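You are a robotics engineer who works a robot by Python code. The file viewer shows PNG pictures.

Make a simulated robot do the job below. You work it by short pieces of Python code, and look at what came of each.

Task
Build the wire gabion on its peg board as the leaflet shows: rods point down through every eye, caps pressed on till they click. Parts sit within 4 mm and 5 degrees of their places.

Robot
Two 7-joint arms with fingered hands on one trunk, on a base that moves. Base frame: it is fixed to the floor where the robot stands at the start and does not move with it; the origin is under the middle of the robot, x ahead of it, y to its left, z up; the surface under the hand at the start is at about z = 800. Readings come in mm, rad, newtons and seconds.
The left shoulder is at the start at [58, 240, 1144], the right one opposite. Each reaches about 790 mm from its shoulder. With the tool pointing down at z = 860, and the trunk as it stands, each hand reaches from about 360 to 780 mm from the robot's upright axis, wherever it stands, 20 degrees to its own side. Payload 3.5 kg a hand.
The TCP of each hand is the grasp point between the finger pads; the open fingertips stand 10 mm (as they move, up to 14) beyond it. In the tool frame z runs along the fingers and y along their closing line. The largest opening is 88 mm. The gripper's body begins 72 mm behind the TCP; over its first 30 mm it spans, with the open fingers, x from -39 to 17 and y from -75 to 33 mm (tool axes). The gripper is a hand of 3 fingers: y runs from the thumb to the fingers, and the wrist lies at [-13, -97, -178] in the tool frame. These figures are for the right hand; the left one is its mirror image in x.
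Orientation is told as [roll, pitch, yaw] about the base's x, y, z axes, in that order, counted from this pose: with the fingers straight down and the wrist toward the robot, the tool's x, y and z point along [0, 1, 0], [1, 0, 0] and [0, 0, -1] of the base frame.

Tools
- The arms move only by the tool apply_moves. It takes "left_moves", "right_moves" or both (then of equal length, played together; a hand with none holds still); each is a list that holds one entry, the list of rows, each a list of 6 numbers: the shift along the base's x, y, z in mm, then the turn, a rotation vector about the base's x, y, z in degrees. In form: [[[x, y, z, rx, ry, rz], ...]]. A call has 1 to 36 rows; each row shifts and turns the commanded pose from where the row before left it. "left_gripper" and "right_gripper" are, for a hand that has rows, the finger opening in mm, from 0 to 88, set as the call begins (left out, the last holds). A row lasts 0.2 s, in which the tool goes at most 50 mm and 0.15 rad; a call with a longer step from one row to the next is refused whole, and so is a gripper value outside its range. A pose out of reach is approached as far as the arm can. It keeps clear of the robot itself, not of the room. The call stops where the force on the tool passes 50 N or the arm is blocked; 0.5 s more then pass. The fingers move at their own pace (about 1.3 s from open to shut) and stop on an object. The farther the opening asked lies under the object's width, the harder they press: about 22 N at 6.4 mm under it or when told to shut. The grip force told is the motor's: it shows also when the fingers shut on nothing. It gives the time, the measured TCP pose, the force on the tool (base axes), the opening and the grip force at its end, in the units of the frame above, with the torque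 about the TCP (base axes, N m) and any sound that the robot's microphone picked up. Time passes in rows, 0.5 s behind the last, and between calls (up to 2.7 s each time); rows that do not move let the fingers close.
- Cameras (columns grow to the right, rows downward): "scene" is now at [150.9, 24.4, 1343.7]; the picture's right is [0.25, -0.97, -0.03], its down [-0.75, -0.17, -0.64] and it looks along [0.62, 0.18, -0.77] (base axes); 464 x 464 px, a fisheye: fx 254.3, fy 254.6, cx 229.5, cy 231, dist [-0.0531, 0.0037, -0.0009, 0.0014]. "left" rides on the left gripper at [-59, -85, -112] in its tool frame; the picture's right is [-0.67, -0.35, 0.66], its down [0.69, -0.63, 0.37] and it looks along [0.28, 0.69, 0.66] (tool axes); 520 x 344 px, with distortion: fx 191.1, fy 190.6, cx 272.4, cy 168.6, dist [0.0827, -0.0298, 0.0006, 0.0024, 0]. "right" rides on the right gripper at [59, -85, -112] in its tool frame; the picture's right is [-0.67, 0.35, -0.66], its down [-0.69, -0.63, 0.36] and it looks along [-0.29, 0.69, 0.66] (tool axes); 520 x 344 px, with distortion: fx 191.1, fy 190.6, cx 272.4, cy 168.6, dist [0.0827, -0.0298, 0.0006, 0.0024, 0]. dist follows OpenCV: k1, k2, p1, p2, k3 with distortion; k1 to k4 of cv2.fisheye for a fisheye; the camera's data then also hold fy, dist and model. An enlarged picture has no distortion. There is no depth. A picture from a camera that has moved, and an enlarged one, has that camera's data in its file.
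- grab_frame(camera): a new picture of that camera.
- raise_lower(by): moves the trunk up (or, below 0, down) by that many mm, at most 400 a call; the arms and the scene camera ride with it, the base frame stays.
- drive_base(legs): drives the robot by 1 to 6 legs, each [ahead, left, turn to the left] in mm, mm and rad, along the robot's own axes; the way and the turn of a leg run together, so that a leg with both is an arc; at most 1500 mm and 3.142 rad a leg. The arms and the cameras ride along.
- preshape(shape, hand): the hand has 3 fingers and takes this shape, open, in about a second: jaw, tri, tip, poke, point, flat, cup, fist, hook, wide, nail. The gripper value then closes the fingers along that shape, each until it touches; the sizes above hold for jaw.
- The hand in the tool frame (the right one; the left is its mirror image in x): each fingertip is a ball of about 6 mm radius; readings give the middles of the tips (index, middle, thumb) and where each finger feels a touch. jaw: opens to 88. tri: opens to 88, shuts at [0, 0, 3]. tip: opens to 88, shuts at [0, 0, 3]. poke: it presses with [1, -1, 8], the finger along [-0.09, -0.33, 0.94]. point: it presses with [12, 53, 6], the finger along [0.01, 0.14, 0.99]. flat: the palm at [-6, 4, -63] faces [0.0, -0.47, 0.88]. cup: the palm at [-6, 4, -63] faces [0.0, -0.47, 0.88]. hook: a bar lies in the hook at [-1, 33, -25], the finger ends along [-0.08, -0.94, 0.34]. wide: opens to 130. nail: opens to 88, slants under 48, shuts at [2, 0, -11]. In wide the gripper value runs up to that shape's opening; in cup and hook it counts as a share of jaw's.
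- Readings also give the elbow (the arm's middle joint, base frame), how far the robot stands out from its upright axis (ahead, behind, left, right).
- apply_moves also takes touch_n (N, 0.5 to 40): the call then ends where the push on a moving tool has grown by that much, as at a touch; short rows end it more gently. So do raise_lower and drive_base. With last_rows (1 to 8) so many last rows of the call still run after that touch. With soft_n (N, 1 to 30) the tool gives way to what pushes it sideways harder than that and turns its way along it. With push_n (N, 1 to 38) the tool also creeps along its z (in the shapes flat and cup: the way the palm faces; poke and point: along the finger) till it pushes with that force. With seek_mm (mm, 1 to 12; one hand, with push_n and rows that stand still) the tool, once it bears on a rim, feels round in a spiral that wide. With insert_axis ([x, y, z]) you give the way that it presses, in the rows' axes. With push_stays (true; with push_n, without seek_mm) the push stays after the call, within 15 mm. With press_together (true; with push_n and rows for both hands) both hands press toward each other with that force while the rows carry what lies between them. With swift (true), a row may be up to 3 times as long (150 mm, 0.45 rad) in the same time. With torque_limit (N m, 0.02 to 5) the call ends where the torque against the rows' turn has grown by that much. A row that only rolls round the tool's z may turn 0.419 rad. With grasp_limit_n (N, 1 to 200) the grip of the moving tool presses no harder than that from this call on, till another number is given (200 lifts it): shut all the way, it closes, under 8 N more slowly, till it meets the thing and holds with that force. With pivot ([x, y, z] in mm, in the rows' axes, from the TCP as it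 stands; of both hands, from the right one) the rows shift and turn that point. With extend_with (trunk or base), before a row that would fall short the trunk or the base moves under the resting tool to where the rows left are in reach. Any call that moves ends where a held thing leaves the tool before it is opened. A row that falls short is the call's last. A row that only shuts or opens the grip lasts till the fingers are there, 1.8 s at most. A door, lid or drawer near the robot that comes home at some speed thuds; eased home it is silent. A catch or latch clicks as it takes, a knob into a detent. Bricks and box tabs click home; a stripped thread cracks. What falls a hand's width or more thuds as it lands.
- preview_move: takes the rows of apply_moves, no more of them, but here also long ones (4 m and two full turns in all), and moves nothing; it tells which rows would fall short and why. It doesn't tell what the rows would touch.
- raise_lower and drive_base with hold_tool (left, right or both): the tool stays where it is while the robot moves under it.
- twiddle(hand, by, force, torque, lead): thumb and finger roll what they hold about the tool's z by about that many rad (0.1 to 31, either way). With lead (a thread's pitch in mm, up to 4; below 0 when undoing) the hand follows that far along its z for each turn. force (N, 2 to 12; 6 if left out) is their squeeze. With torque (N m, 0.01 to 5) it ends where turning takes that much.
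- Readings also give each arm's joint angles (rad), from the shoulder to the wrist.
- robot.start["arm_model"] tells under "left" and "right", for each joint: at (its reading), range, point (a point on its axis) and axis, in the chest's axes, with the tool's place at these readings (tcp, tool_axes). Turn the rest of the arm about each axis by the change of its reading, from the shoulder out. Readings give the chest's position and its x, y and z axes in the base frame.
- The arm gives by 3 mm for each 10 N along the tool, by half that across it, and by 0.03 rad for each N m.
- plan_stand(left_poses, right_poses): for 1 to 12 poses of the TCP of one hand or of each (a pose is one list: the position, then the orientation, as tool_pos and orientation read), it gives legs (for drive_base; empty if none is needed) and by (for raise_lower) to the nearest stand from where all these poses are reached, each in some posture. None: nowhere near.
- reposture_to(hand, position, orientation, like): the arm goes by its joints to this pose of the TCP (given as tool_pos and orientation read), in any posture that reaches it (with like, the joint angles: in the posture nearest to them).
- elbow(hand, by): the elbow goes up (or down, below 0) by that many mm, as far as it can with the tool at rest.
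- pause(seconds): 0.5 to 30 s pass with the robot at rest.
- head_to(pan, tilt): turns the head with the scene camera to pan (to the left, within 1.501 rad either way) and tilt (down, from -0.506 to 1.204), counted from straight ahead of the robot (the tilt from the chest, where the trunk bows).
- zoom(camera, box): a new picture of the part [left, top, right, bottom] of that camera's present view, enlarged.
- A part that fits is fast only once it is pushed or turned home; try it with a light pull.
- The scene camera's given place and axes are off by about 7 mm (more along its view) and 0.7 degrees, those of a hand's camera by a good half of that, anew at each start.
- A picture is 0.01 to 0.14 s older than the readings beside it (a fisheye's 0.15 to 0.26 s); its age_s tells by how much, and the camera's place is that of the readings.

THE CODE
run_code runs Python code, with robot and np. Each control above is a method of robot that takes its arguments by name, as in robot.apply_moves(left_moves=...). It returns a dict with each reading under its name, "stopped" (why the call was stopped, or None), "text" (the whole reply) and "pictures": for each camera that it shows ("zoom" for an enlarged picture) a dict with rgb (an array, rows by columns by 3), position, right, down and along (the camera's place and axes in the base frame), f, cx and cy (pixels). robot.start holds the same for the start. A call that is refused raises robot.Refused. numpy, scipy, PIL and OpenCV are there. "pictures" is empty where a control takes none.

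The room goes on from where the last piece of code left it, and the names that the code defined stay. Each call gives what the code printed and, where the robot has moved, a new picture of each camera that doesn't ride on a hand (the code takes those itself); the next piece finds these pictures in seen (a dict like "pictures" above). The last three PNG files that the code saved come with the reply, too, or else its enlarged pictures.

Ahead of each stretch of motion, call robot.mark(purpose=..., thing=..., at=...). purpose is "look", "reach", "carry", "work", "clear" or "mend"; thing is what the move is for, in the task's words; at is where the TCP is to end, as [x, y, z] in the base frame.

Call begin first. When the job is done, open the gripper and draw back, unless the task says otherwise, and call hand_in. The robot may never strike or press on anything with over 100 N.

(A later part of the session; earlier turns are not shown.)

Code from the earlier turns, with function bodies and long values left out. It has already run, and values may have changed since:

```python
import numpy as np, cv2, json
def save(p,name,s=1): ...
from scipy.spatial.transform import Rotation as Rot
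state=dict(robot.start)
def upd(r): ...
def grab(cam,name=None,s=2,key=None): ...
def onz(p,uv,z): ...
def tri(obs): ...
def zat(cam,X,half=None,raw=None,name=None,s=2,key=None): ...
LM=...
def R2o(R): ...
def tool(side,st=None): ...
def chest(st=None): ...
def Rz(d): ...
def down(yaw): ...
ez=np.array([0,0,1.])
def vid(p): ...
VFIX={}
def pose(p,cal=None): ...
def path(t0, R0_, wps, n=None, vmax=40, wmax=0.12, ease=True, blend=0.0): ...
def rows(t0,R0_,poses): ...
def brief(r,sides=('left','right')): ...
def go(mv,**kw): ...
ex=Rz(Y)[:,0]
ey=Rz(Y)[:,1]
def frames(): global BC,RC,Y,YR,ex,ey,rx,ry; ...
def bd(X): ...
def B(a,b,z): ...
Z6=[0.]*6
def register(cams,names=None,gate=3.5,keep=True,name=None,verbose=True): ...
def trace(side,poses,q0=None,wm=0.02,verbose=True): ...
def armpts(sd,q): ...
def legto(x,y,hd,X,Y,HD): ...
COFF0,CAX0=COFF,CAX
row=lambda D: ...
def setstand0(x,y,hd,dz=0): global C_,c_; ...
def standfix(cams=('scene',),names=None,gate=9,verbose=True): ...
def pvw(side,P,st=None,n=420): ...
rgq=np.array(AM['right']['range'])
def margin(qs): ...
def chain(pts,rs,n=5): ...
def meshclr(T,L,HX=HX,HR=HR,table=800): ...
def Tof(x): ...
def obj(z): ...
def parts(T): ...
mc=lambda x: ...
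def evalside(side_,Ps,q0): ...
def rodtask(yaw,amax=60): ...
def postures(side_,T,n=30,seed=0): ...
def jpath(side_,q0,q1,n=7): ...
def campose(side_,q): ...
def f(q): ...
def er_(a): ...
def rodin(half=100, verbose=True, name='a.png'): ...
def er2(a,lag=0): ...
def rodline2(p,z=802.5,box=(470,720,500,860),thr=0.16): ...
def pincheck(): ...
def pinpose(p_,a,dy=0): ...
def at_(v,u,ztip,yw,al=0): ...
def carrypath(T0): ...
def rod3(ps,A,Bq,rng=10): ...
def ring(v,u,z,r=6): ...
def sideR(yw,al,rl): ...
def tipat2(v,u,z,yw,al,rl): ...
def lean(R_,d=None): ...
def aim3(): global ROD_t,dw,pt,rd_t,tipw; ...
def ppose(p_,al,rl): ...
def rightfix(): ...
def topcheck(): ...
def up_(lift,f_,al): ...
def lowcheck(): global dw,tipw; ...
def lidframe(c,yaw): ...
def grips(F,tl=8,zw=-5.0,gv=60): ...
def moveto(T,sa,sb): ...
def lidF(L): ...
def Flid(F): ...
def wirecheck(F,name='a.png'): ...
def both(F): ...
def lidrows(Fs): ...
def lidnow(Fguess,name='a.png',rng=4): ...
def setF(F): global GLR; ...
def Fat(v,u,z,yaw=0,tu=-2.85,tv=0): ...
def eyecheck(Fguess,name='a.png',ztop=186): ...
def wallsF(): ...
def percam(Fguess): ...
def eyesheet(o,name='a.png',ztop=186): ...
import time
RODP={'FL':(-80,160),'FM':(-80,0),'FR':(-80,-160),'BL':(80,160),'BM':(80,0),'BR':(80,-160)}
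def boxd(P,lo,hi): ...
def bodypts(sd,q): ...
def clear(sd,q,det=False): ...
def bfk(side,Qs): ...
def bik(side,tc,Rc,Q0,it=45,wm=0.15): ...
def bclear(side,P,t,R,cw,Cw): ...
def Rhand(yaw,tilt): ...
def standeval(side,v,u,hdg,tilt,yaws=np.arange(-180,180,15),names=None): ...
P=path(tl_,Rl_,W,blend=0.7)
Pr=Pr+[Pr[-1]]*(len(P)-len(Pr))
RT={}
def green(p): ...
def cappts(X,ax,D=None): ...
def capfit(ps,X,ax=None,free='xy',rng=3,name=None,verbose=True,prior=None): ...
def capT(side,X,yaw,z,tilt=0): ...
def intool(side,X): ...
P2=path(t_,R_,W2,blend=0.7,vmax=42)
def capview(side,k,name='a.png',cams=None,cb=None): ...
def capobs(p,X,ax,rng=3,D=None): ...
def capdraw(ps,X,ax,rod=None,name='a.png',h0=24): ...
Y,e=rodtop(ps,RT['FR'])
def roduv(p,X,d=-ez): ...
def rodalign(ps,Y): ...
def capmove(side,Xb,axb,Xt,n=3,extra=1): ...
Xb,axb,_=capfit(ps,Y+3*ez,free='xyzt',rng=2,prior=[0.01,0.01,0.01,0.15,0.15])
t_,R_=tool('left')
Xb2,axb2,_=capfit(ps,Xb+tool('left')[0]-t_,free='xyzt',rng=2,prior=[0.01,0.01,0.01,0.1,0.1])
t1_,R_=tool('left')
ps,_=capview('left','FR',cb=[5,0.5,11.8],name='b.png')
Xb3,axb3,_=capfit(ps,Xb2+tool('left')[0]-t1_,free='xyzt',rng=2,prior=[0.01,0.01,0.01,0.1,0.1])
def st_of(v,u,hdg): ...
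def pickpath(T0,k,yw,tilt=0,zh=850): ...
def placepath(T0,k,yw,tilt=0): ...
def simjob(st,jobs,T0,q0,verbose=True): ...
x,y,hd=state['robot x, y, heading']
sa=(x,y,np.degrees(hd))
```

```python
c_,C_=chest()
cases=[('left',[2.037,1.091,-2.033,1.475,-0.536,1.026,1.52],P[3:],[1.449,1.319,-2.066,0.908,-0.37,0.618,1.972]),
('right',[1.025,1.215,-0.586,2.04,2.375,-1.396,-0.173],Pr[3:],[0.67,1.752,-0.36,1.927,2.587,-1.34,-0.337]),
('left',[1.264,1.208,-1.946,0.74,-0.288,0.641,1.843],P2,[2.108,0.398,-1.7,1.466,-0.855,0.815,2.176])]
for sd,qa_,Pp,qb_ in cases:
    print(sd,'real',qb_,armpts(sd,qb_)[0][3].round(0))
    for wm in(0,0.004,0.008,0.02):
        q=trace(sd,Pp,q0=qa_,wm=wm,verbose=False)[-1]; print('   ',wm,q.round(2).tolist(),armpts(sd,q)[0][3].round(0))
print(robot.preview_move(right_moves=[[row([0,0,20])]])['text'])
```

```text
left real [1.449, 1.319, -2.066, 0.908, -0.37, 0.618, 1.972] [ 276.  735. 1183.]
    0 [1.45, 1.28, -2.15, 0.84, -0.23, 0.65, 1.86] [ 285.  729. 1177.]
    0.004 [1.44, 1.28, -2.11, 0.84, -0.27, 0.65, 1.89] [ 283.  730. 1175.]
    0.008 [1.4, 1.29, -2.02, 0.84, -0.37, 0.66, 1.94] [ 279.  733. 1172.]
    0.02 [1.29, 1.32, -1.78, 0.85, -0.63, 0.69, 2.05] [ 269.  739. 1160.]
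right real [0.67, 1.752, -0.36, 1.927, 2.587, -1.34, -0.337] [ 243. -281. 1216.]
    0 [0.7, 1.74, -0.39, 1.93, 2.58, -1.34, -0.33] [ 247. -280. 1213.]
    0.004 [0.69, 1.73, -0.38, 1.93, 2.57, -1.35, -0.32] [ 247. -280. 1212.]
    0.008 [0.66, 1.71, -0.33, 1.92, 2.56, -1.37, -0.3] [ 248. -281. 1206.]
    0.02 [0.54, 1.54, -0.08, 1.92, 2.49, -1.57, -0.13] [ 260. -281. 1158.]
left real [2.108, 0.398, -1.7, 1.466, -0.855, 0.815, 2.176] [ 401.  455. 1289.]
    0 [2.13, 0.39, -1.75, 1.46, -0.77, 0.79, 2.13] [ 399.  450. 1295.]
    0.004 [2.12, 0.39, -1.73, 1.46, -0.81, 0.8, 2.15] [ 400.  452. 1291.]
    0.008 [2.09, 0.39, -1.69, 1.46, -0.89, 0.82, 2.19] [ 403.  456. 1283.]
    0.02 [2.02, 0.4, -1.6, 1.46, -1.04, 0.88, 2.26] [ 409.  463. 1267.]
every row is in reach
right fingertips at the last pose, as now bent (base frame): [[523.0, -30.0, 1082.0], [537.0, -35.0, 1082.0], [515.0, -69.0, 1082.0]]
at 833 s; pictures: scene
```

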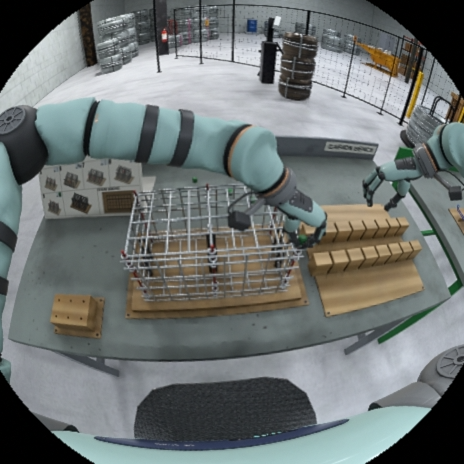

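```python
def evalside(side_,Ps,q0,wm=0.003):
    qs=np.array(trace(side_,Ps,q0=q0,wm=wm,verbose=False)); er=max(np.linalg.norm(armpts(side_,q_)[1]-T[0]) for q_,T in zip(qs,Ps))
    return qs,'err %.1f min|q6| %.2f margins %s maxstep %.2f'%(er,np.abs(qs[:,5]).min(),margin(qs).min(0).round(2).tolist(),np.abs(np.diff(qs,axis=0)).max() if len(qs)>1 else 0)
for (v_,u_,h_),jobs in(((-455,-190,54),[('c4',100,'FM',130),('c3',80,'FL',100),('c2',55,'BR',95),('c1',55,'BM',90)]),((-455,-210,50),[('c4',95,'FM',115),('c3',75,'FL',90),('c2',50,'BR',90)])):
    st=st_of(v_,u_,h_); T0=moveto(tool('right'),sa,st); print(st,bd(T0[0]).round(0),np.degrees(R2o(T0[1])).round(0))
    out,q=simjob(st,jobs,T0,state['right_joint angles'])
    for v2,u2,h2 in((-450,0,68),(-447,40,74)):
        st2=st_of(v2,u2,h2); T1_=moveto((out[-1][-1][0]+[0,0,50],out[-1][-1][1]),st,st2); print('  stand2',v2,u2,h2,bd(T1_[0]).round(0),np.degrees(R2o(T1_[1])).round(0))
        setstand0(*st); q1_=trace('right',[(out[-1][-1][0]+[0,0,50],out[-1][-1][1])],q0=q,wm=0.003,verbose=False)[-1]
        simjob(st2,([('c1',65,'BM',115)] if len(jobs)==3 else [])+[('c5',35,'BL',100)],T1_,q1_)
c_,C_=chest()
```

```text
(np.float64(111.38325556803917), np.float64(43.42540312985142), 59.12) [ 56. -48. 245.] [ -0.   0. 123.]
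c4 12 err 0.1 min|q6| 0.88 margins [1.5, 0.61, 1.89, 0.61, 0.04, 1.58, 2.0] maxstep 0.13 clear 67 end 55 [0.36, 1.49, -0.67, 1.35, 2.52, -0.88, -1.0] elb [  50. -407.  297.]
FM 17 err 0.1 min|q6| 0.88 margins [1.49, 0.56, 1.91, 0.2, 0.01, 1.6, 2.03] maxstep 0.18 clear 46 end 34 [0.85, 1.47, -0.57, 2.32, 2.1, -1.2, 0.1] elb [  74. -347.  335.]
c3 16 err 0.1 min|q6| 0.82 margins [1.69, 0.78, 1.93, 0.2, 0.45, 1.59, 2.58] maxstep 0.12 clear 60 end 55 [0.54, 1.31, -0.64, 1.22, 2.03, -0.82, -0.42] elb [  60. -361.  259.]
FL 18 err 0.1 min|q6| 0.83 margins [1.64, 0.93, 1.66, 0.53, 0.72, 1.41, 2.06] maxstep 0.11 clear 46 end 34 [1.27, 1.0, -0.91, 1.98, 1.6, -1.41, 0.93] elb [  70. -188.  309.]
c2 19 err 0.1 min|q6| 0.79 margins [1.62, 0.97, 1.67, 0.53, 1.01, 1.4, 2.06] maxstep 0.14 clear 68 end 55 [0.75, 1.19, -0.72, 0.83, 1.85, -0.79, -0.13] elb [  68. -308.  250.]
BR 16 err 0.1 min|q6| 0.64 margins [1.76, 0.23, 1.3, 0.29, 0.17, 1.97, 2.31] maxstep 0.18 clear 47 end 35 [1.01, 2.3, -1.27, 2.22, 2.61, -0.64, -0.69] elb [ -48. -473.  488.]
c1 16 err 0.1 min|q6| 0.71 margins [1.89, 0.24, 1.34, 0.3, 0.2, 1.82, 2.35] maxstep 0.27 clear 7 end -6 [1.04, 0.91, -0.84, 0.53, 1.7, -0.81, -0.04] elb [  58. -199.  245.]
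BM 15 err 0.1 min|q6| 0.85 margins [1.85, 0.85, 1.68, 0.45, 0.83, 1.63, 2.28] maxstep 0.20 clear 33 end 34 [0.93, 1.7, -0.79, 2.06, 1.88, -0.96, 0.4] elb [  58. -382.  388.]
  stand2 -450 0 68 [ 22. 314. 233.] [  0.   0. 104.]
c5 20 err 0.1 min|q6| 0.55 margins [1.74, 0.43, 1.3, 0.43, 0.26, 1.79, 2.12] maxstep 0.20 clear 20 end 19 [0.59, 1.38, -1.11, 0.46, 2.6, -0.63, -0.32] elb [ 93. -49. 272.]
BL 20 err 0.1 min|q6| 0.40 margins [1.7, 0.09, 1.22, 0.3, 0.28, 2.06, 2.56] maxstep 0.23 clear 41 end 34 [1.1, 2.29, -1.34, 2.22, 2.42, -0.6, -0.44] elb [  14. -182.  481.]
  stand2 -447 40 74 [-11. 401. 233.] [  0.   0. 110.]
c5 21 err 1.0 min|q6| 0.44 margins [0.78, 0.22, 0.25, 0.42, 0.0, 1.81, 2.32] maxstep 1.91 clear 12 end 19 [0.06, 1.44, -0.54, 0.53, 2.6, -0.65, -0.41] elb [ 92. -32. 275.]
BL 20 err 0.3 min|q6| 0.52 margins [0.0, 0.78, 1.2, 0.28, 0.0, 1.39, 2.3] maxstep 0.71 clear 41 end 34 [-0.88, 1.1, 1.12, 2.23, 2.15, -1.38, 0.05] elb [   7. -201.  303.]
(np.float64(113.16667779689298), np.float64(23.505076697947004), 55.12) [  65. -104.  245.] [ -0.   0. 119.]
c4 11 err 0.1 min|q6| 0.98 margins [1.6, 0.79, 2.03, 0.62, 0.27, 1.52, 2.32] maxstep 0.12 clear 58 end 55 [0.45, 1.31, -0.54, 1.33, 2.17, -0.98, -0.68] elb [  39. -430.  253.]
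FM 17 err 0.1 min|q6| 0.99 margins [1.6, 0.86, 1.88, 0.21, 0.39, 1.53, 2.36] maxstep 0.13 clear 46 end 34 [1.0, 1.3, -0.69, 2.3, 1.85, -1.29, 0.52] elb [  73. -351.  314.]
c3 16 err 0.1 min|q6| 0.89 margins [1.83, 1.02, 1.89, 0.22, 0.72, 1.52, 2.46] maxstep 0.12 clear 54 end 55 [0.68, 1.15, -0.63, 1.17, 1.79, -0.89, -0.2] elb [  52. -370.  235.]
FL 18 err 0.1 min|q6| 0.91 margins [1.55, 1.14, 1.59, 0.63, 0.91, 1.33, 1.87] maxstep 0.11 clear 46 end 34 [1.36, 0.83, -0.97, 1.86, 1.52, -1.49, 1.12] elb [  51. -190.  308.]
c2 19 err 0.1 min|q6| 0.83 margins [1.53, 1.18, 1.61, 0.64, 1.14, 1.31, 1.87] maxstep 0.14 clear 60 end 52 [0.9, 1.03, -0.73, 0.72, 1.65, -0.83, 0.03] elb [  60. -306.  240.]
BR 16 err 0.1 min|q6| 0.60 margins [1.93, 0.39, 1.6, 0.3, 0.4, 1.83, 2.46] maxstep 0.20 clear 47 end 36 [0.83, 2.14, -0.97, 2.21, 2.34, -0.6, -0.3] elb [ -30. -496.  474.]
  stand2 -450 0 68 [ 41. 213. 233.] [  0.   0. 108.]
c1 15 err 6.3 min|q6| 0.35 margins [0.87, 0.2, 0.0, 0.35, 0.0, 2.11, 2.12] maxstep 2.24 clear 65 end 49 [-0.16, 1.58, -0.4, 1.08, 2.76, -0.58, -0.87] elb [  77. -150.  319.]
BM 17 err 0.2 min|q6| 0.57 margins [0.0, 0.83, 1.22, 0.4, 0.0, 1.21, 2.13] maxstep 0.53 clear 46 end 34 [-0.99, 1.02, 1.2, 2.11, 2.53, -1.61, -0.45] elb [ -52. -309.  311.]
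c5 21 err 0.1 min|q6| 0.88 margins [0.06, 1.0, 1.2, 0.41, 0.23, 1.2, 2.54] maxstep 0.42 clear -5 end -12 [0.41, 1.21, -0.01, 0.45, 1.63, -0.88, -0.13] elb [ 84. -54. 238.]
BL 20 err 0.1 min|q6| 0.91 margins [0.46, 1.06, 1.51, 0.36, 0.66, 1.37, 2.11] maxstep 0.25 clear 18 end 34 [-0.51, 1.34, 0.8, 2.15, 2.05, -1.37, 0.2] elb [  44. -211.  299.]
  stand2 -447 40 74 [ 19. 303. 233.] [  0.   0. 114.]
c1 16 err 15.1 min|q6| 0.13 margins [1.1, 0.06, 0.0, 0.33, 0.0, 2.12, 2.0] maxstep 0.26 clear 55 end 69 [1.5, 1.94, -2.57, 1.39, 2.86, -0.13, -0.91] elb [ 85. -35. 413.]
BM 17 err 29.0 min|q6| 0.23 margins [1.14, 0.0, 0.0, 0.55, 0.0, 1.02, 1.99] maxstep 0.28 clear 35 end 24 [1.24, 2.57, -1.78, 1.96, 2.86, -1.48, -0.92] elb [ -23. -158.  483.]
c5 21 err 31.9 min|q6| 0.35 margins [1.09, 0.0, 0.0, 0.5, 0.0, 1.05, 2.24] maxstep 1.86 clear 20 end 19 [0.1, 1.47, -0.71, 0.54, 2.76, -0.62, -0.47] elb [ 94. -29. 280.]
BL 20 err 0.4 min|q6| 0.52 margins [0.0, 0.78, 1.2, 0.28, 0.0, 1.39, 2.3] maxstep 0.72 clear 41 end 34 [-0.88, 1.1, 1.12, 2.23, 2.15, -1.38, 0.05] elb [   7. -201.  303.]
at 833 s; pictures: none, as the robot has not moved
```

```python
def bRz(d):
    a=np.radians(d); c,s=np.cos(a),np.sin(a); M=np.zeros((len(a),3,3)); M[:,0,0]=c;M[:,0,1]=-s;M[:,1,0]=s;M[:,1,1]=c;M[:,2,2]=1; return M
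def bRh(yaw,tilt):
    return bRz(yaw)@Rot.from_rotvec(np.radians(-tilt)[:,None]*[0,1,0]).as_matrix()@down(0)
MID=rgq.mean(1); HW=(rgq[:,1]-rgq[:,0])/2
def bstep(Qs,tc,Rc,pull=0.1,it=3):
    for k in range(it):
        t,R,Pj,A=bfk('right',Qs); e=np.c_[(tc-t)/200,Rot.from_matrix(Rc@R.transpose(0,2,1)).as_rotvec()]
        J=np.concatenate([np.cross(A,t[:,None]-Pj)/200,A],2).transpose(0,2,1); Ji=J.transpose(0,2,1)@np.linalg.inv(J@J.transpose(0,2,1)+0.02**2*np.eye(6))
        dq=np.einsum('nij,nj->ni',Ji,e)
        if k==0: g=-pull*((Qs-MID)/HW)**9/HW; dq+=g-np.einsum('nij,nj->ni',Ji,np.einsum('nij,nj->ni',J,g))
        dq*=np.minimum(1,0.5/np.maximum(np.abs(dq).max(1),1e-9))[:,None]; Qs=np.clip(Qs+dq,rgq[:,0],rgq[:,1])
    t,R,Pj,A=bfk('right',Qs); return Qs,np.linalg.norm(tc-t,axis=1),Pj,t,R
def bcl(Pj,t,R,cw,Cw):
    tp=lambda v: t+R@np.array(v,float); L=lambda a,b,n,r:[(a+(b-a)*s,r) for s in np.linspace(0,1,n)]
    pts=L(Pj[:,1],Pj[:,3],4,58)[1:]+L(Pj[:,3],Pj[:,5],7,48)+[(tp([59,-88,-116]),24)]
    X=np.einsum('nij,nkj->nki',Cw,np.stack([p for p,r in pts],1))+cw[:,None]; r=np.array([r for p,r in pts]); Xb=bd(X)
    return np.minimum((boxd(Xb,[-93,-172,-20],[93,172,195])-r).min(1),(boxd(X,[715,488,800],[800,795,1052])-r).min(1))
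def bsim(Xp,groups,q0,Trel,vst=-453):
    # Xp: per group (u,hdg), per job (y1,y2,tilt); Trel: TCP and yaw relative to the robot at the start
    n=len(Xp); Qs=np.tile(q0,(n,1)).astype(float); pos=np.tile(Trel[0],(n,1)); yaw=np.full(n,Trel[1]); til=np.zeros(n); j=0; cost=np.zeros(n); worst=np.tile([9,9,999,0.],(n,1)); trav=np.zeros(n)
    for jobs in groups:
        u,h=Xp[:,j],Xp[:,j+1]+5.12; j+=2; O=(BC+vst*ex)[None]+u[:,None]*ey; O[:,2]=0; Q=bRz(h); cw=O+Q@COFF0; Cw=Q@CAX0
        pos=O+np.einsum('nij,nj->ni',Q,pos); yaw=yaw+h
        for ck,rk in jobs:
            y1,y2,tl=Xp[:,j],Xp[:,j+1],np.clip(Xp[:,j+2],0,10); j+=3; c=bd(LM[ck]); r_=np.r_[RODP[rk],0]; a=bd(pos); Bv=lambda Z: BC+Z@np.array([ex,ey,ez])
            one=lambda Z: np.tile(Z,(n,1)); s=np.clip((185-a[:,0])/(c[0]-a[:,0]),0.3,0.95); m=a+(c-a)*s[:,None]; m[:,2]=235; s2=np.clip((185-c[0])/(r_[0]-c[0]),0.05,0.7); m2=c+(r_-c)*s2; m2[2]=238
            for Z,yw,tt,k in((m,yaw+(y1-yaw)*0.7,tl,5),(one([c[0]-8,c[1],100]),y1,tl,2),(one([c[0],c[1],-8]),y1,tl,2),(one([c[0]-8,c[1],85]),y1,tl,1),(one(m2),y1+(y2-y1)*0.3,tl,3),(one([r_[0],r_[1],232]),y2,tl,4),(one([r_[0],r_[1],184]),y2,tl,1),(one([r_[0],r_[1],232]),y2,tl,1)):
                P1_=Bv(Z)
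                for s_ in np.arange(1,k+1)/k:
                    tw=pos+(P1_-pos)*s_; Rw=bRh(yaw+(yw-yaw)*s_,til+(tt-til)*s_); Qp=Qs
                    Qs,er,Pj,t,R=bstep(Qs,np.einsum('nji,nj->ni',Cw,tw-cw),Cw.transpose(0,2,1)@Rw); cl=bcl(Pj,t,R,cw,Cw); mg=np.minimum(Qs-rgq[:,0],rgq[:,1]-Qs).min(1); a6=np.abs(Qs[:,5])
                    worst=np.c_[np.minimum(worst[:,0],mg),np.minimum(worst[:,1],a6),np.minimum(worst[:,2],cl),np.maximum(worst[:,3],er)]
                    cost+=(np.maximum(0.45-mg,0)/0.2)**2+(np.maximum(0.7-a6,0)/0.3)**2+(np.maximum(45-cl,0)/20)**2+np.minimum(er,30)/2; trav+=np.abs(Qs-Qp).sum(1)
                pos,yaw,til=P1_,yw,tt
            cost+=(tl/10)**2*1.0
        pos=np.einsum('nji,nj->ni',Q,pos-O); yaw=yaw-h
    return cost+0.25*trav,worst,trav
def cem(groups,x0,sd0,q0,Trel,n=250,it=9,seed=0):
    rs=np.random.RandomState(seed); mu=np.array(x0,float); sg=np.array(sd0,float); best=None
    for i in range(it):
        Xp=mu+sg*rs.randn(n,len(mu)); Xp[0]=mu
        if best: Xp[1]=best[1]
        c,w,tv=bsim(Xp,groups,q0,Trel); k=np.argsort(c)[:n//8]
        best=(c[k[0]],Xp[k[0]].copy(),w[k[0]],tv[k[0]]); mu=Xp[k].mean(0); sg=0.75*Xp[k].std(0)+0.25*sg
    return best
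x,y,hd=state['robot x, y, heading']; tr_,Rr_=tool('right'); Trel=(Rz(-np.degrees(hd))@(tr_-[x,y,0]),np.degrees(R2o(Rr_))[2]-np.degrees(hd)); q0r=np.array(state['right_joint angles'])
t0=time.time()
G1=[[('c4','FM'),('c3','FL'),('c2','BR')],[('c1','BM'),('c5','BL')]]
b1=cem(G1,[-215,48,95,115,0,75,90,0,50,90,0,-20,62,65,110,0,35,95,5],[25,5,10,15,3,10,15,3,10,15,3,35,5,15,15,3,15,15,4],q0r,Trel); print(time.time()-t0,round(b1[0],1),b1[1].round(0).tolist(),b1[2].round(2),b1[3])
G2=[[('c4','FM'),('c3','FL'),('c2','BR'),('c1','BM')],[('c5','BL')]]
b2=cem(G2,[-170,54,100,130,0,80,100,0,55,95,0,55,90,3,-20,62,35,95,5],[25,5,10,15,3,10,15,3,10,15,3,10,15,3,35,5,15,15,4],q0r,Trel); print(time.time()-t0,round(b2[0],1),b2[1].round(0).tolist(),b2[2].round(2),b2[3])
```

```text
14.551920890808105 45.0 [-242.0, 47.0, 93.0, 138.0, 7.0, 89.0, 60.0, -0.0, 35.0, 83.0, 0.0, -89.0, 59.0, 13.0, 101.0, -4.0, 33.0, 89.0, 12.0] [  0.2   0.4 -12.9   1.4] 62.48725233503419
30.766336917877197 34.1 [-211.0, 51.0, 88.0, 144.0, -0.0, 80.0, 90.0, -3.0, 17.0, 94.0, -1.0, 56.0, 96.0, 8.0, -41.0, 64.0, 11.0, 107.0, 4.0] [  0.3   0.6 -15.3   0.2] 59.142852614155295
at 833 s; pictures: none, as the robot has not moved
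```

```python
def gabd(Xb):
    d=boxd(Xb,[-93,-172,-20],[93,172,174])
    for v,u in RODP.values(): d=np.minimum(d,boxd(Xb,[v-7,u-7,170],[v+7,u+7,194]))
    return d
def bcl(Pj,t,R,cw,Cw):
    tp=lambda v: t+R@np.array(v,float); L=lambda a,b,n,r:[(a+(b-a)*s,r) for s in np.linspace(0,1,n)]
    pts=L(Pj[:,1],Pj[:,3],5,54)[2:]+L(Pj[:,3],Pj[:,5],8,45)[1:]+[(tp([59,-88,-116]),24)]
    X=np.einsum('nij,nkj->nki',Cw,np.stack([p for p,r in pts],1))+cw[:,None]; r=np.array([r for p,r in pts]); Xb=bd(X)
    return np.minimum((gabd(Xb)-r).min(1),(boxd(X,[715,488,800],[800,795,1052])-r).min(1))
def clear(sd,q,det=False):
    P_,r=bodypts(sd,q); r=np.where(r==58,54,np.where(r==48,45,r)); Pb=bd(P_)
    d={'gab':(gabd(Pb)-r).min(),'leaf':(boxd(P_,[715,488,800],[800,795,1052])-r).min(),'lip':(boxd(Pb,[480,-900,-20],[520,700,90])-r).min(),'tab':(boxd(Pb,[-234,-900,-60],[520,620,-19.5])-r).min(),'rack':(boxd(P_,[480,-330,800],[764,10,858])-r).min()}
    return d if det else min(d.values())
res={}
for nm,G_,x0 in(('A',[[('c4','FM'),('c3','FL'),('c2','BR')],[('c1','BM'),('c5','BL')]],[-225,48,92,130,0,85,85,0,35,85,0,-40,62,30,100,0,20,95,5]),
               ('B',[[('c4','FM'),('c3','FL'),('c2','BR'),('c1','BM')],[('c5','BL')]],[-180,56,88,140,0,80,90,0,30,94,0,56,96,5,-30,66,11,105,4]),
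               ('C',[[('c4','FM'),('c3','FL')],[('c2','BR'),('c1','BM'),('c5','BL')]],[-235,42,92,115,0,80,80,0,-60,62,45,80,0,40,100,0,20,95,5])):
    sd0=sum([[25,5]+[12,15,3]*len(g) for g in G_],[]); t0=time.time()
    b=cem(G_,x0,sd0,q0r,Trel,n=220,it=11); res[nm]=b; print(nm,round(time.time()-t0),round(b[0],1),b[1].round(0).tolist(),b[2].round(2).tolist(),round(b[3],1))
```

```text
A 21 27.4 [-273.0, 47.0, 86.0, 118.0, 8.0, 99.0, 70.0, -4.0, 25.0, 84.0, 1.0, -73.0, 56.0, 9.0, 101.0, -1.0, 19.0, 87.0, 10.0] [0.31, 0.54, 11.91, 0.33] 62.8
B 18 28.8 [-210.0, 50.0, 84.0, 140.0, -3.0, 89.0, 73.0, -1.0, 8.0, 96.0, -1.0, 50.0, 83.0, 6.0, -30.0, 62.0, 14.0, 106.0, 3.0] [0.28, 0.61, -12.41, 0.14] 60.1
C 23 58.9 [-246.0, 43.0, 82.0, 141.0, -2.0, 87.0, 68.0, -2.0, -53.0, 48.0, 29.0, 96.0, -3.0, 54.0, 98.0, -3.0, 13.0, 80.0, 10.0] [0.04, 0.54, 6.08, 9.39] 62.7
at 833 s; pictures: none, as the robot has not moved
```

```python
x,y,hd=state['robot x, y, heading']; sa=(x,y,np.degrees(hd))
ST1=st_of(-453,-260,47); T0=moveto(tool('right'),sa,ST1); print(ST1,bd(T0[0]).round(0),np.degrees(R2o(T0[1])).round(0))
out,q=simjob(ST1,[('c4',90,'FM',115),('c3',85,'FL',75),('c2',28,'BR',85)],T0,state['right_joint angles'])
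for v2,u2,h2 in((-452,-65,58),(-450,-50,62)):
    st2=st_of(v2,u2,h2); Tq=(out[-1][-1][0]+[0,0,50],out[-1][-1][1]); T1_=moveto(Tq,ST1,st2); print('  stand2',v2,u2,h2,bd(T1_[0]).round(0),np.degrees(R2o(T1_[1])).round(0))
    setstand0(*ST1); q1_=trace('right',[Tq],q0=q,wm=0.003,verbose=False)[-1]
    simjob(st2,[('c1',12,'BM',100),('c5',18,'BL',88,8)],T1_,q1_)
c_,C_=chest()
print(pvw('right',[T0]+out[0]+out[1],ST1))
# left hand's parking
tl_,Rl_=tool('left'); LP=(np.array([400,520,1090.]),Rhand(-85,0))
PLp=path(tl_,Rl_,[(tl_+[0,0,55],Rl_),LP],blend=0.7); qs,tx=evalside('left',PLp,state['left_joint angles']); print(len(PLp),tx,[round(clear('left',q_)) for q_ in qs],armpts('left',qs[-1])[0][[3,5]].round(0))
print(legto(x,y,hd,ST1[0],ST1[1],np.radians(ST1[2])))
```

```text
(np.float64(119.61726601221795), np.float64(-26.117397158928725), 52.12) [  72. -181.  245.] [ -0.   0. 116.]
c4 11 err 0.1 min|q6| 1.00 margins [1.8, 0.85, 1.96, 0.63, 0.32, 1.45, 2.57] maxstep 0.13 clear 51 end 53 [0.65, 1.14, -0.61, 1.28, 1.93, -1.0, -0.43] elb [  42. -449.  229.]
FM 17 err 0.1 min|q6| 1.02 margins [1.72, 1.13, 1.75, 0.41, 0.61, 1.42, 2.44] maxstep 0.10 clear 46 end 35 [1.18, 1.06, -0.82, 2.1, 1.81, -1.36, 0.54] elb [  70. -349.  299.]
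c3 16 err 0.1 min|q6| 1.06 margins [1.7, 1.3, 1.76, 0.41, 0.76, 1.4, 2.45] maxstep 0.13 clear 71 end 55 [0.91, 0.91, -0.65, 0.86, 1.87, -1.06, -0.46] elb [  49. -356.  222.]
FL 18 err 0.1 min|q6| 1.09 margins [1.39, 1.0, 1.47, 0.84, 0.96, 1.27, 1.62] maxstep 0.15 clear 47 end 35 [1.52, 0.6, -1.1, 1.6, 1.44, -1.55, 1.38] elb [  18. -194.  325.]
c2 19 err 0.1 min|q6| 0.83 margins [1.38, 1.01, 1.48, 0.5, 1.29, 1.23, 1.57] maxstep 0.14 clear 49 end 37 [1.15, 0.81, -1.01, 0.54, 1.32, -0.83, 0.72] elb [  48. -292.  249.]
BR 18 err 0.1 min|q6| 0.84 margins [1.77, 0.72, 1.55, 0.35, 0.8, 1.51, 1.81] maxstep 0.22 clear 46 end 35 [0.95, 1.83, -0.87, 2.17, 1.91, -0.84, 0.32] elb [  15. -533.  414.]
  stand2 -452 -65 58 [ 50. 136. 233.] [ 0.  0. 96.]
c1 19 err 0.1 min|q6| 0.94 margins [1.91, 0.63, 1.52, 0.37, 0.81, 1.57, 1.44] maxstep 0.13 clear 47 end 37 [0.76, 1.4, -1.04, 1.25, 1.17, -0.94, 1.55] elb [  83. -184.  294.]
BM 21 err 0.1 min|q6| 0.75 margins [1.58, 0.26, 1.03, 0.29, 0.31, 1.75, 1.43] maxstep 0.21 clear 46 end 34 [1.36, 2.28, -1.54, 2.22, 2.46, -0.76, -0.54] elb [ -23. -336.  459.]
c5 21 err 0.1 min|q6| 0.56 margins [1.58, 0.22, 1.08, 0.3, 0.34, 1.96, 1.69] maxstep 0.27 clear 33 end 25 [0.96, 1.11, -1.15, 0.49, 1.41, -0.56, 0.8] elb [ 77. -97. 255.]
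BL 21 err 0.1 min|q6| 0.61 margins [1.79, 0.67, 1.4, 0.38, 0.96, 1.61, 1.47] maxstep 0.22 clear 45 end 34 [1.08, 1.82, -1.07, 2.13, 1.65, -0.64, 0.49] elb [  61. -240.  414.]
  stand2 -450 -50 62 [ 37. 185. 233.] [  0.   0. 100.]
c1 19 err 0.1 min|q6| 0.83 margins [1.81, 0.53, 1.48, 0.37, 0.8, 1.71, 1.38] maxstep 0.12 clear 69 end 55 [0.65, 1.55, -1.09, 1.34, 1.17, -0.83, 1.63] elb [  89. -169.  321.]
BM 21 err 0.1 min|q6| 0.68 margins [1.43, 0.09, 0.84, 0.26, 0.29, 1.84, 1.38] maxstep 0.21 clear 46 end 34 [1.53, 2.46, -1.73, 2.25, 2.46, -0.85, -0.57] elb [ -43. -331.  445.]
c5 21 err 0.1 min|q6| 0.45 margins [1.44, 0.06, 0.91, 0.27, 0.32, 1.88, 1.69] maxstep 0.31 clear 35 end 35 [0.9, 1.31, -1.37, 0.71, 1.45, -0.45, 1.0] elb [  92. -100.  282.]
BL 21 err 0.1 min|q6| 0.49 margins [1.68, 0.47, 1.19, 0.29, 0.89, 1.75, 1.49] maxstep 0.22 clear 45 end 34 [1.21, 2.01, -1.3, 2.22, 1.67, -0.5, 0.41] elb [  48. -230.  442.]
right hand would fall short: row 26, 27 (row 26: the arm would meet the other arm; short by 5.0 mm and 0.0 rad; another posture of the arm reaches the last pose; with extend_with the robot looks for a place from which the rows are in reach)
13 err 0.1 min|q6| 0.65 margins [0.81, 0.77, 0.69, 0.33, 1.82, 1.55, 0.76] maxstep 0.13 [52, 84, 105, 96, 94, 100, 115, 111, 109, 114, 127, 147, 160] [[ 152.  755. 1282.]
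 [ 404.  618. 1268.]]
[-90.31526034593125, -260.4688103091995, 0.8136656061394445]
at 833 s; pictures: scene
```

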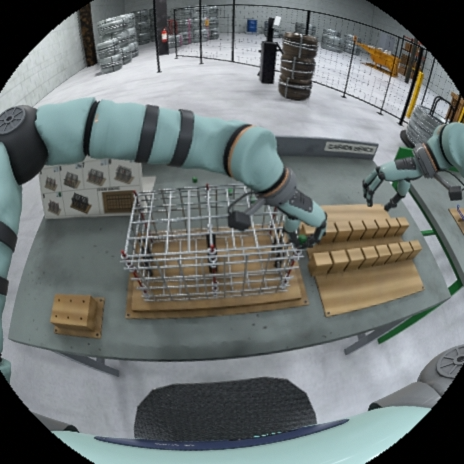

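```python
tl_,Rl_=tool('left')
robot.mark(purpose='clear',thing='cap',at=[float(x) for x in LP[0]])
r=go({'left_moves':[[row([0,0,3.5])]]})
tl_,Rl_=tool('left')
PLp=path(tl_,Rl_,[(tl_+[0,0,55],Rl_),LP],blend=0.7)
r=go({'left_moves':[[Z6]+rows(tl_,Rl_,PLp)]},left_gripper=26)
register(['scene','right'],verbose=False)
ps=[zat('scene',Xb3),zat('right',Xb3)]
Xf_,axf_,_=capfit(ps,Xb3,free='xyzt',rng=2); print(bd(Xf_).round(1))
capdraw(ps,Xf_,axf_,name='a.png',h0=26)
```

```text
stopped: None clock 833.3
left [477.8, 108.7, 1002.5] [2.92, -5.33, -100.32] F [0.3, 0.5, 5.2] M [0.03, -0.05, 0.02] w 8.1 g 11.7 q [2.033, 0.433, -1.707, 1.567, -0.866, 0.62, 2.21] elb [408.5, 477.3, 1265.3]
  > left_touch: [[-0.8, 3.8, 1.6], [7.8, 7.0, 2.5], [1.3, -6.8, 1.4]]
  > left joints allow a turn about the tool's z of: [1.222, -0.698]
stopped: None clock 838.8
left [401.2, 520.3, 1089.2] [0.17, -0.06, -84.91] F [0.5, -0.4, 0.2] M [-0.04, 0.03, 0.03] w 26.5 g 0.1 q [2.149, 1.799, -1.854, 2.155, -1.049, 1.309, 1.752] elb [150.5, 761.5, 1280.4]
  > left joints allow a turn about the tool's z of: [3.84, -0.698]
cap n [90, 90] med res 0.10 bottom [482.7 106.2 994.8] axis deg [ 0.1 -0. ] 
[ -79.6 -160.6  175.2]
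at 839 s; pictures: scene, a.png
```

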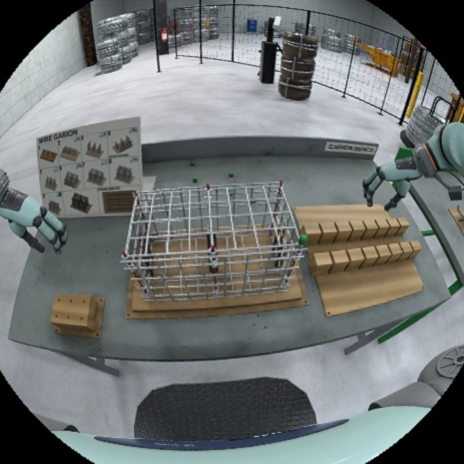

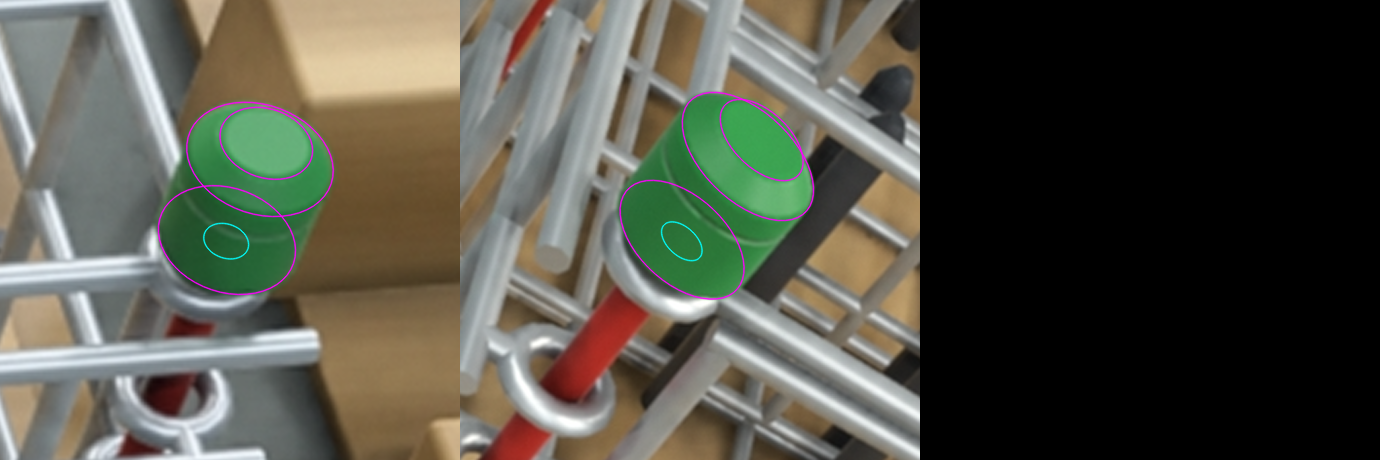

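```python
register(['scene','left','right'],verbose=False)
raws={cam:grab(cam) for cam in('scene','left','right')}
for k,(v,u) in RODP.items():
    if k=='FR': continue
    X=RT[k]; ps=[zat(cam,X,raw=raws[cam]) for cam in raws if (X-pose(raws[cam])[1])@pose(raws[cam])[0][:,2]>20]; ps=[p for p in ps if p is not None]
    ob=[(p,roduv(p,X)) for p in ps]; ob=[o_ for o_ in ob if o_[1] is not None]
    if len(ob)>1: Y_,e=tri(ob); print(k,(bd(Y_)-[v,u,0]).round(1),e.round(1),[o_[0]['cam'] for o_ in ob])
x,y,hd=state['robot x, y, heading']; leg=legto(x,y,hd,ST1[0],ST1[1],np.radians(ST1[2]))
T0=moveto(tool('right'),(x,y,np.degrees(hd)),ST1)
robot.mark(purpose='reach',thing='cap',at=[float(v) for v in T0[0]])
r=upd(robot.drive_base(legs=[leg])); brief(r); state['stand']+=1
r=upd(robot.head_to(pan=-0.45,tilt=0.7)); c_,C_=chest()
print(state['robot x, y, heading'],np.radians(ST1[2]),ST1); standfix(('scene','right','left'))
```

```text
FL [  1.3   0.8 182.1] [2. 2.] ['scene', 'left']
FM [  0.6  -1.  186.3] [0.3 0.3 0.1] ['scene', 'left', 'right']
BL [ -0.3   0.8 185.9] [0.7 0.5 0.2] ['scene', 'left', 'right']
BM [  0.5   0.8 186. ] [0.2 0.2] ['scene', 'right']
stopped: None clock 841.5
left [137.8, 406.0, 1088.7] [0.11, 0.0, -38.45] F [-0.1, 0.0, 0.2] M [0.0, 0.02, -0.01] w 26.5 g 0.1 q [2.149, 1.799, -1.854, 2.155, -1.051, 1.309, 1.752] elb [-205.5, 389.3, 1279.4]
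right [634.0, 100.0, 1066.2] [-0.29, 0.23, 115.91] F [0.0, -1.1, -0.3] M [-0.01, -0.03, 0.0] w 25.2 g 0.1 q [0.672, 1.749, -0.361, 1.925, 2.585, -1.34, -0.335] elb [607.0, -260.6, 1218.1]
[116.4, -25.6, 0.901] 0.9096656061394445 (np.float64(119.61726601221795), np.float64(-26.117397158928725), 52.12)
{'sFL': [0.7, -0.0], 'sFR': [-1.3, 0.3], 'sBR': [-0.4, 0.8], 'rFL': [-0.0, 0.2], 'rBL': [-5.9, 9.1], 'bFL': [0.9, 0.3], 'bFR': [-0.3, -0.1], 'bBR': [-1.2, 0.1], 'rFR': [0.3, 1.7]}
at 843 s; pictures: scene, 8152_zoom.png, 8153_zoom.png, 8154_zoom.png
```

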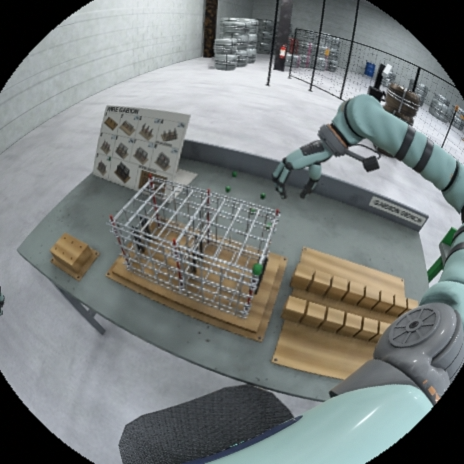

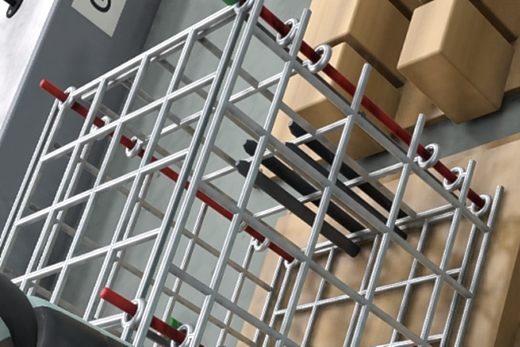

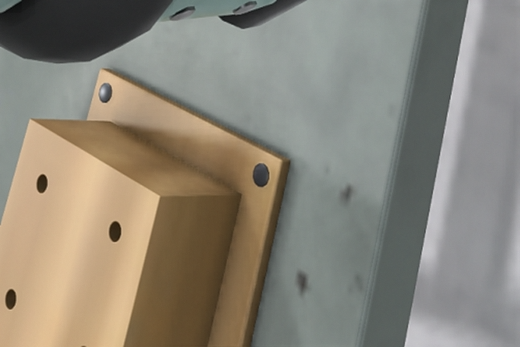

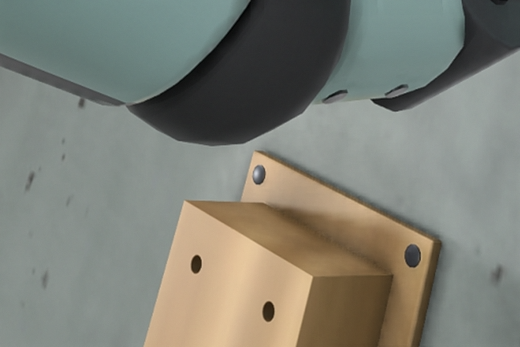

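```python
RT['FM']=B(-79.3,-1.0,186); RT['BL']=B(79.8,160.8,185.9); RT['BM']=B(80.6,0.8,185.9)
def run(Pp,side='right',extra=1,**kw):
    qs,tx=evalside(side,Pp,state[side+'_joint angles']); cl=[round(clear(side,q_)) for q_ in qs]; pv=pvw(side,Pp); print(len(Pp),tx,cl,pv)
    assert pv.startswith('every') and min(cl[:-1] or cl)>kw.pop('mincl',18),'check'
    r=go({side+'_moves':[rows(*tool(side),Pp)+[Z6]*extra]},**kw); print('   model',qs[-1].round(2).tolist(),'clear now',round(clear(side,state[side+'_joint angles']))); return r
def caplook(k,name='a.png',side='right'):
    VFIX.pop(vid(grab(side)),None); X=LM[k]*[1,1,0]+[0,0,800.]; p=zat(side,X+8*ez,half=48)
    Xa,_,_=capfit([p],X,free='xy',rng=5,verbose=False); Xa,_,_=capfit([p],Xa,free='xy',rng=2,name=name); Xz,_,_=capfit([p],Xa,free='xyz',rng=1.5)
    print('vs LM',(Xa-X).round(1),'in tool',intool(side,Xa).round(1)); return Xa
Pp=pickpath(tool('right'),'c4',90)
robot.mark(purpose='reach',thing='cap',at=[float(v) for v in capT('right',LM['c4'],90,812)[0]])
r=run(Pp)
Xa=caplook('c4'); print(state['right_fingertips'])
```

```text
9 err 0.0 min|q6| 1.06 margins [1.85, 0.88, 1.96, 0.65, 0.34, 1.43, 2.63] maxstep 0.13 [98, 102, 112, 108, 92, 71, 55, 51, 53] every row is in reach
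stopped: None clock 845.8
right [778.2, 159.0, 849.5] [0.11, -0.11, 90.3] F [0.5, -1.1, 0.4] M [-0.01, 0.01, -0.02] w 25.2 g 0.0 q [0.679, 1.183, -0.569, 1.323, 1.96, -1.08, -0.365] elb [629.1, -177.5, 1066.1]
  > right joints allow a turn about the tool's z of: [2.269, -1.047]
   model [0.7, 1.19, -0.6, 1.31, 1.97, -1.06, -0.37] clear now 53
cap n [66] med res 0.11 bottom [781.8 158.6 800. ] axis deg [-0. -0.] 
cap n [67] med res 0.01 bottom [782.5 159.8 797.8] axis deg [0. 0.] 
vs LM [ 0.7  1.9 -0. ] in tool [-3.7 -0.5 49.5]
[[5.5, 19.1, 1.8], [-8.8, 19.3, 2.0], [-0.4, -20.3, 3.0]]
at 846 s; pictures: scene, a.png
```

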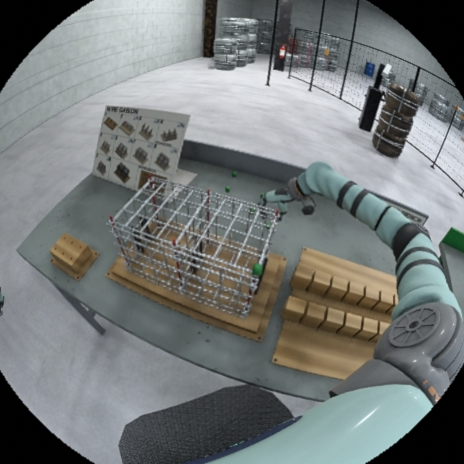

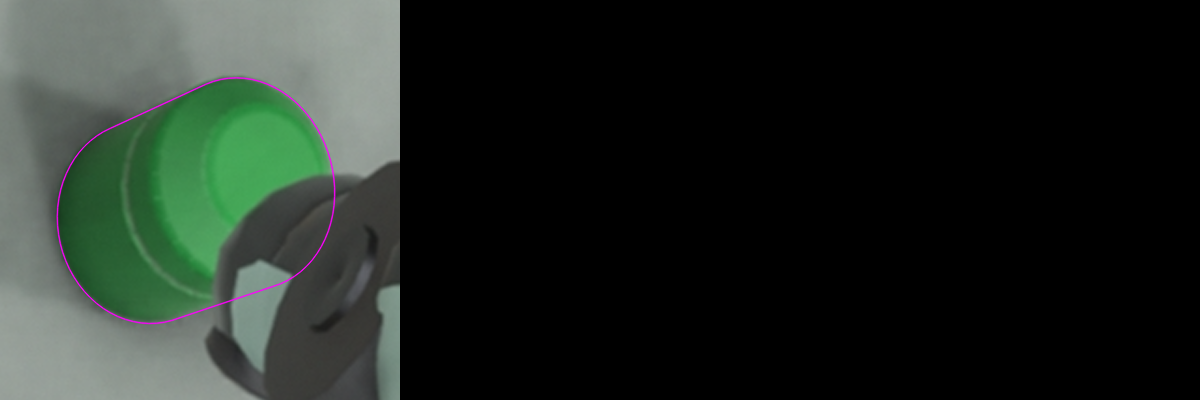

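```python
def capT(side,X,yaw,z,tilt=0):
    R=Rhand(yaw,tilt); return np.array([X[0],X[1],z])-R@([-1.7,0.2,0] if side=='right' else [2.2,0.7,0]),R
def descend(k,Xa,yw,tilt=0,z=812):
    T=capT('right',Xa,yw,z,tilt); T=(T[0]-(T[1]@[0,0,2.5])*[1,1,0],T[1]); t_,R_=tool('right')
    Pp=path(t_,R_,[(T[0]*[1,1,0]+[0,0,min(t_[2]-5,835)],T[1]),T],vmax=14); r=run(Pp)
    LM[k]=Xa+8*ez; Xg=caplook(k); save(zat('right',Xg+8*ez,half=70),'b.png',1.3); return Xg
Xg=descend('c4',Xa+[0.3,0.5,0],90)
```

```text
4 err 0.0 min|q6| 1.04 margins [1.82, 1.41, 1.98, 1.19, 0.92, 1.78, 2.56] maxstep 0.03 [52, 53, 53, 53] every row is in reach
stopped: None clock 847.0
right [779.8, 156.5, 811.0] [0.23, -0.17, 89.73] F [0.5, 1.1, 0.0] M [-0.03, 0.01, -0.02] w 25.2 g 0.1 q [0.654, 1.112, -0.572, 1.244, 1.929, -1.037, -0.443] elb [619.9, -168.9, 1046.9]
  > right joints allow a turn about the tool's z of: [2.443, -0.873]
   model [0.67, 1.1, -0.58, 1.22, 1.92, -1.04, -0.45] clear now 54
cap n [78] med res 0.10 bottom [781.6 158.1 800. ] axis deg [ 0. -0.] 
cap n [78] med res 0.05 bottom [782.  158.7 799.2] axis deg [0. 0.] 
vs LM [-0.5 -1.1 -0. ] in tool [-1.8  1.5 11. ]
at 847 s; pictures: scene, a.png, b.png
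```

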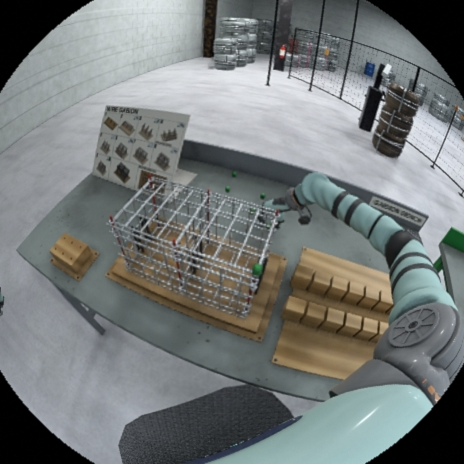

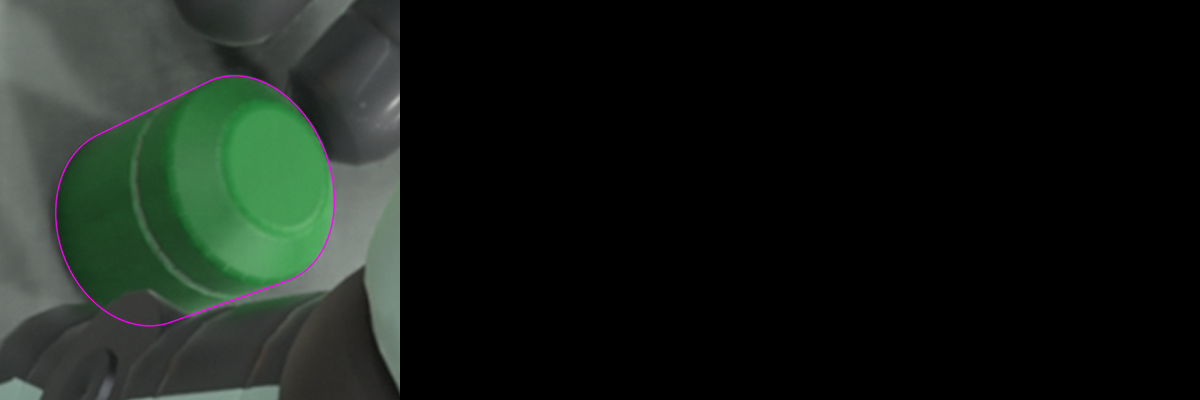

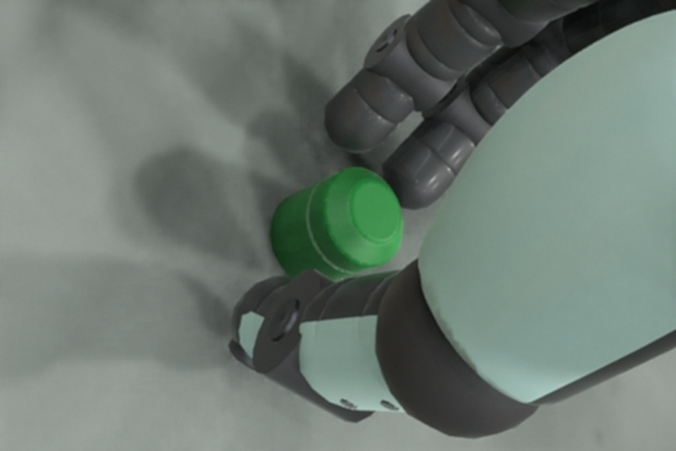

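```python
def shut(Xg):
    t_,R_=tool('right'); c=intool('right',Xg+8*ez); d=R_@[c[0]+1.9,c[1]-0.1,0]; d[2]=0
    if np.linalg.norm(d)<0.7: d*=0
    state.pop('right_touch',None)
    r=go({'right_moves':[[row(d),Z6,Z6,Z6]]},left_gripper=None,right_gripper=0,grasp_limit_n=7) if False else go({'right_moves':[[row(d),Z6,Z6,Z6]]},right_gripper=0,grasp_limit_n=7)
    print(state['right_fingertips']); p_=zat('right',Xg+8*ez,half=50)
    X2,ax2,_=capfit([p_],Xg,free='xyzt',rng=2.5,prior=[0.01,0.01,0.5,0.1,0.1]); cb=intool('right',X2); print('in tool',cb.round(1),np.degrees(tool('right')[1].T@ax2)[:2].round(1))
    tc=[l for l in r['text'].split('\n') if l.startswith('right_touch')]; ok=bool(tc) and ', -,' not in tc[0] and '[-,' not in tc[0] and ', -]' not in tc[0] and state['right_grip_width']>5
    return cb,ok
def aim(k,cb,name='a.png',axg=None,tp=0.15):
    global Y,ps
    register(['scene','right'],verbose=False); ps,Xc=capview('right',k,cb=cb,cams=['right','scene'],name='b.png')
    ob=[(p,roduv(p,RT[k])) for p in ps]; ob=[o_ for o_ in ob if o_[1] is not None]
    for p,uv in ob: print(p['cam'],'rod off by',(onz(p,uv[None],RT[k][2])[0]-RT[k])[:2].round(1),end='; ')
    Y=RT[k].copy(); pa=rodalign(ps,Y)
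    Xb,axb,_=capfit(pa,Xc,axg,free='xyzt',rng=3,prior=[0.01,0.01,0.05,tp,tp]); print('cap-rod',(Xb-Y).round(1),'in tool',intool('right',Xb).round(1))
    capdraw(pa,Xb,axb,Y,name=name,h0=24); return Xb,axb
cb,ok=shut(Xg)
if ok:
    Pp=placepath(tool('right'),'FM',115); Pp[-1]=(Pp[-1][0]+[0,0,1],Pp[-1][1])
    robot.mark(purpose='carry',thing='cap',at=[float(v) for v in Pp[-1][0]-23*ez])
    r=run(Pp); print(state['right_fingertips'])
    Xb,axb=aim('FM',cb)
```

```text
stopped: None clock 848.2
right [780.3, 159.1, 812.7] [0.11, -0.17, 89.73] F [0.0, 0.3, -1.0] M [-0.02, -0.02, 0.0] w 8.1 g 5.2 q [0.66, 1.11, -0.574, 1.239, 1.925, -1.037, -0.442] elb [621.9, -166.6, 1045.6]
  > left_mean force: [0.04, 0.24, 0.32]
  > right_mean force: [0.25, -0.14, 0.29]
  > right_touch: [[3.3, 6.8, 2.3], [-5.8, 6.8, 1.9], [0.3, -7.3, 1.6]]
  > right joints allow a turn about the tool's z of: [2.443, -0.873]
[[4.8, 9.3, 3.4], [-10.7, 8.8, 3.2], [0.4, -12.1, 2.8]]
cap n [51] med res 0.04 bottom [780.6 160.2 800.9] axis deg [-1.9 -0.2] 
in tool [-0.3  1.1 11.8] [ 2. -0.]
15 err 0.0 min|q6| 1.06 margins [1.73, 1.17, 1.78, 0.44, 0.62, 1.39, 2.46] maxstep 0.10 [51, 48, 52, 65, 89, 106, 114, 105, 98, 100, 105, 105, 98, 74, 59] every row is in reach
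stopped: None clock 852.3
right [468.0, 264.9, 1027.3] [-0.23, 0.23, 114.76] F [-0.3, -0.5, -0.1] M [-0.01, 0.01, -0.03] w 9.7 g 7.2 q [1.241, 1.079, -0.805, 2.087, 1.894, -1.395, 0.546] elb [642.0, -71.5, 1135.8]
  > right_touch: [[2.3, 6.5, 1.7], [-6.1, 6.8, 3.7], [-0.5, -5.2, 0.9]]
  > right joints allow a turn about the tool's z of: [2.618, -1.396]
   model [1.23, 1.05, -0.79, 2.07, 1.89, -1.41, 0.54] clear now 63
[[4.8, 9.3, 3.4], [-9.7, 8.9, 2.7], [-1.0, -10.7, 2.5]]
right rod off by [-1.4 -6. ]; scene rod off by [-1.4 -1.1]; right shift mm [ 5.  -1.4]; scene shift mm [-0.1 -1.3]; 
cap n [14, 65] med res 0.08 bottom [ 468.8  265.9 1016.6] axis deg [-3.9  0.2] 
cap-rod [ 0.1  0.7 11. ] in tool [-1.1  0.6 10.7]
at 852 s; pictures: scene, b.png, a.png
```

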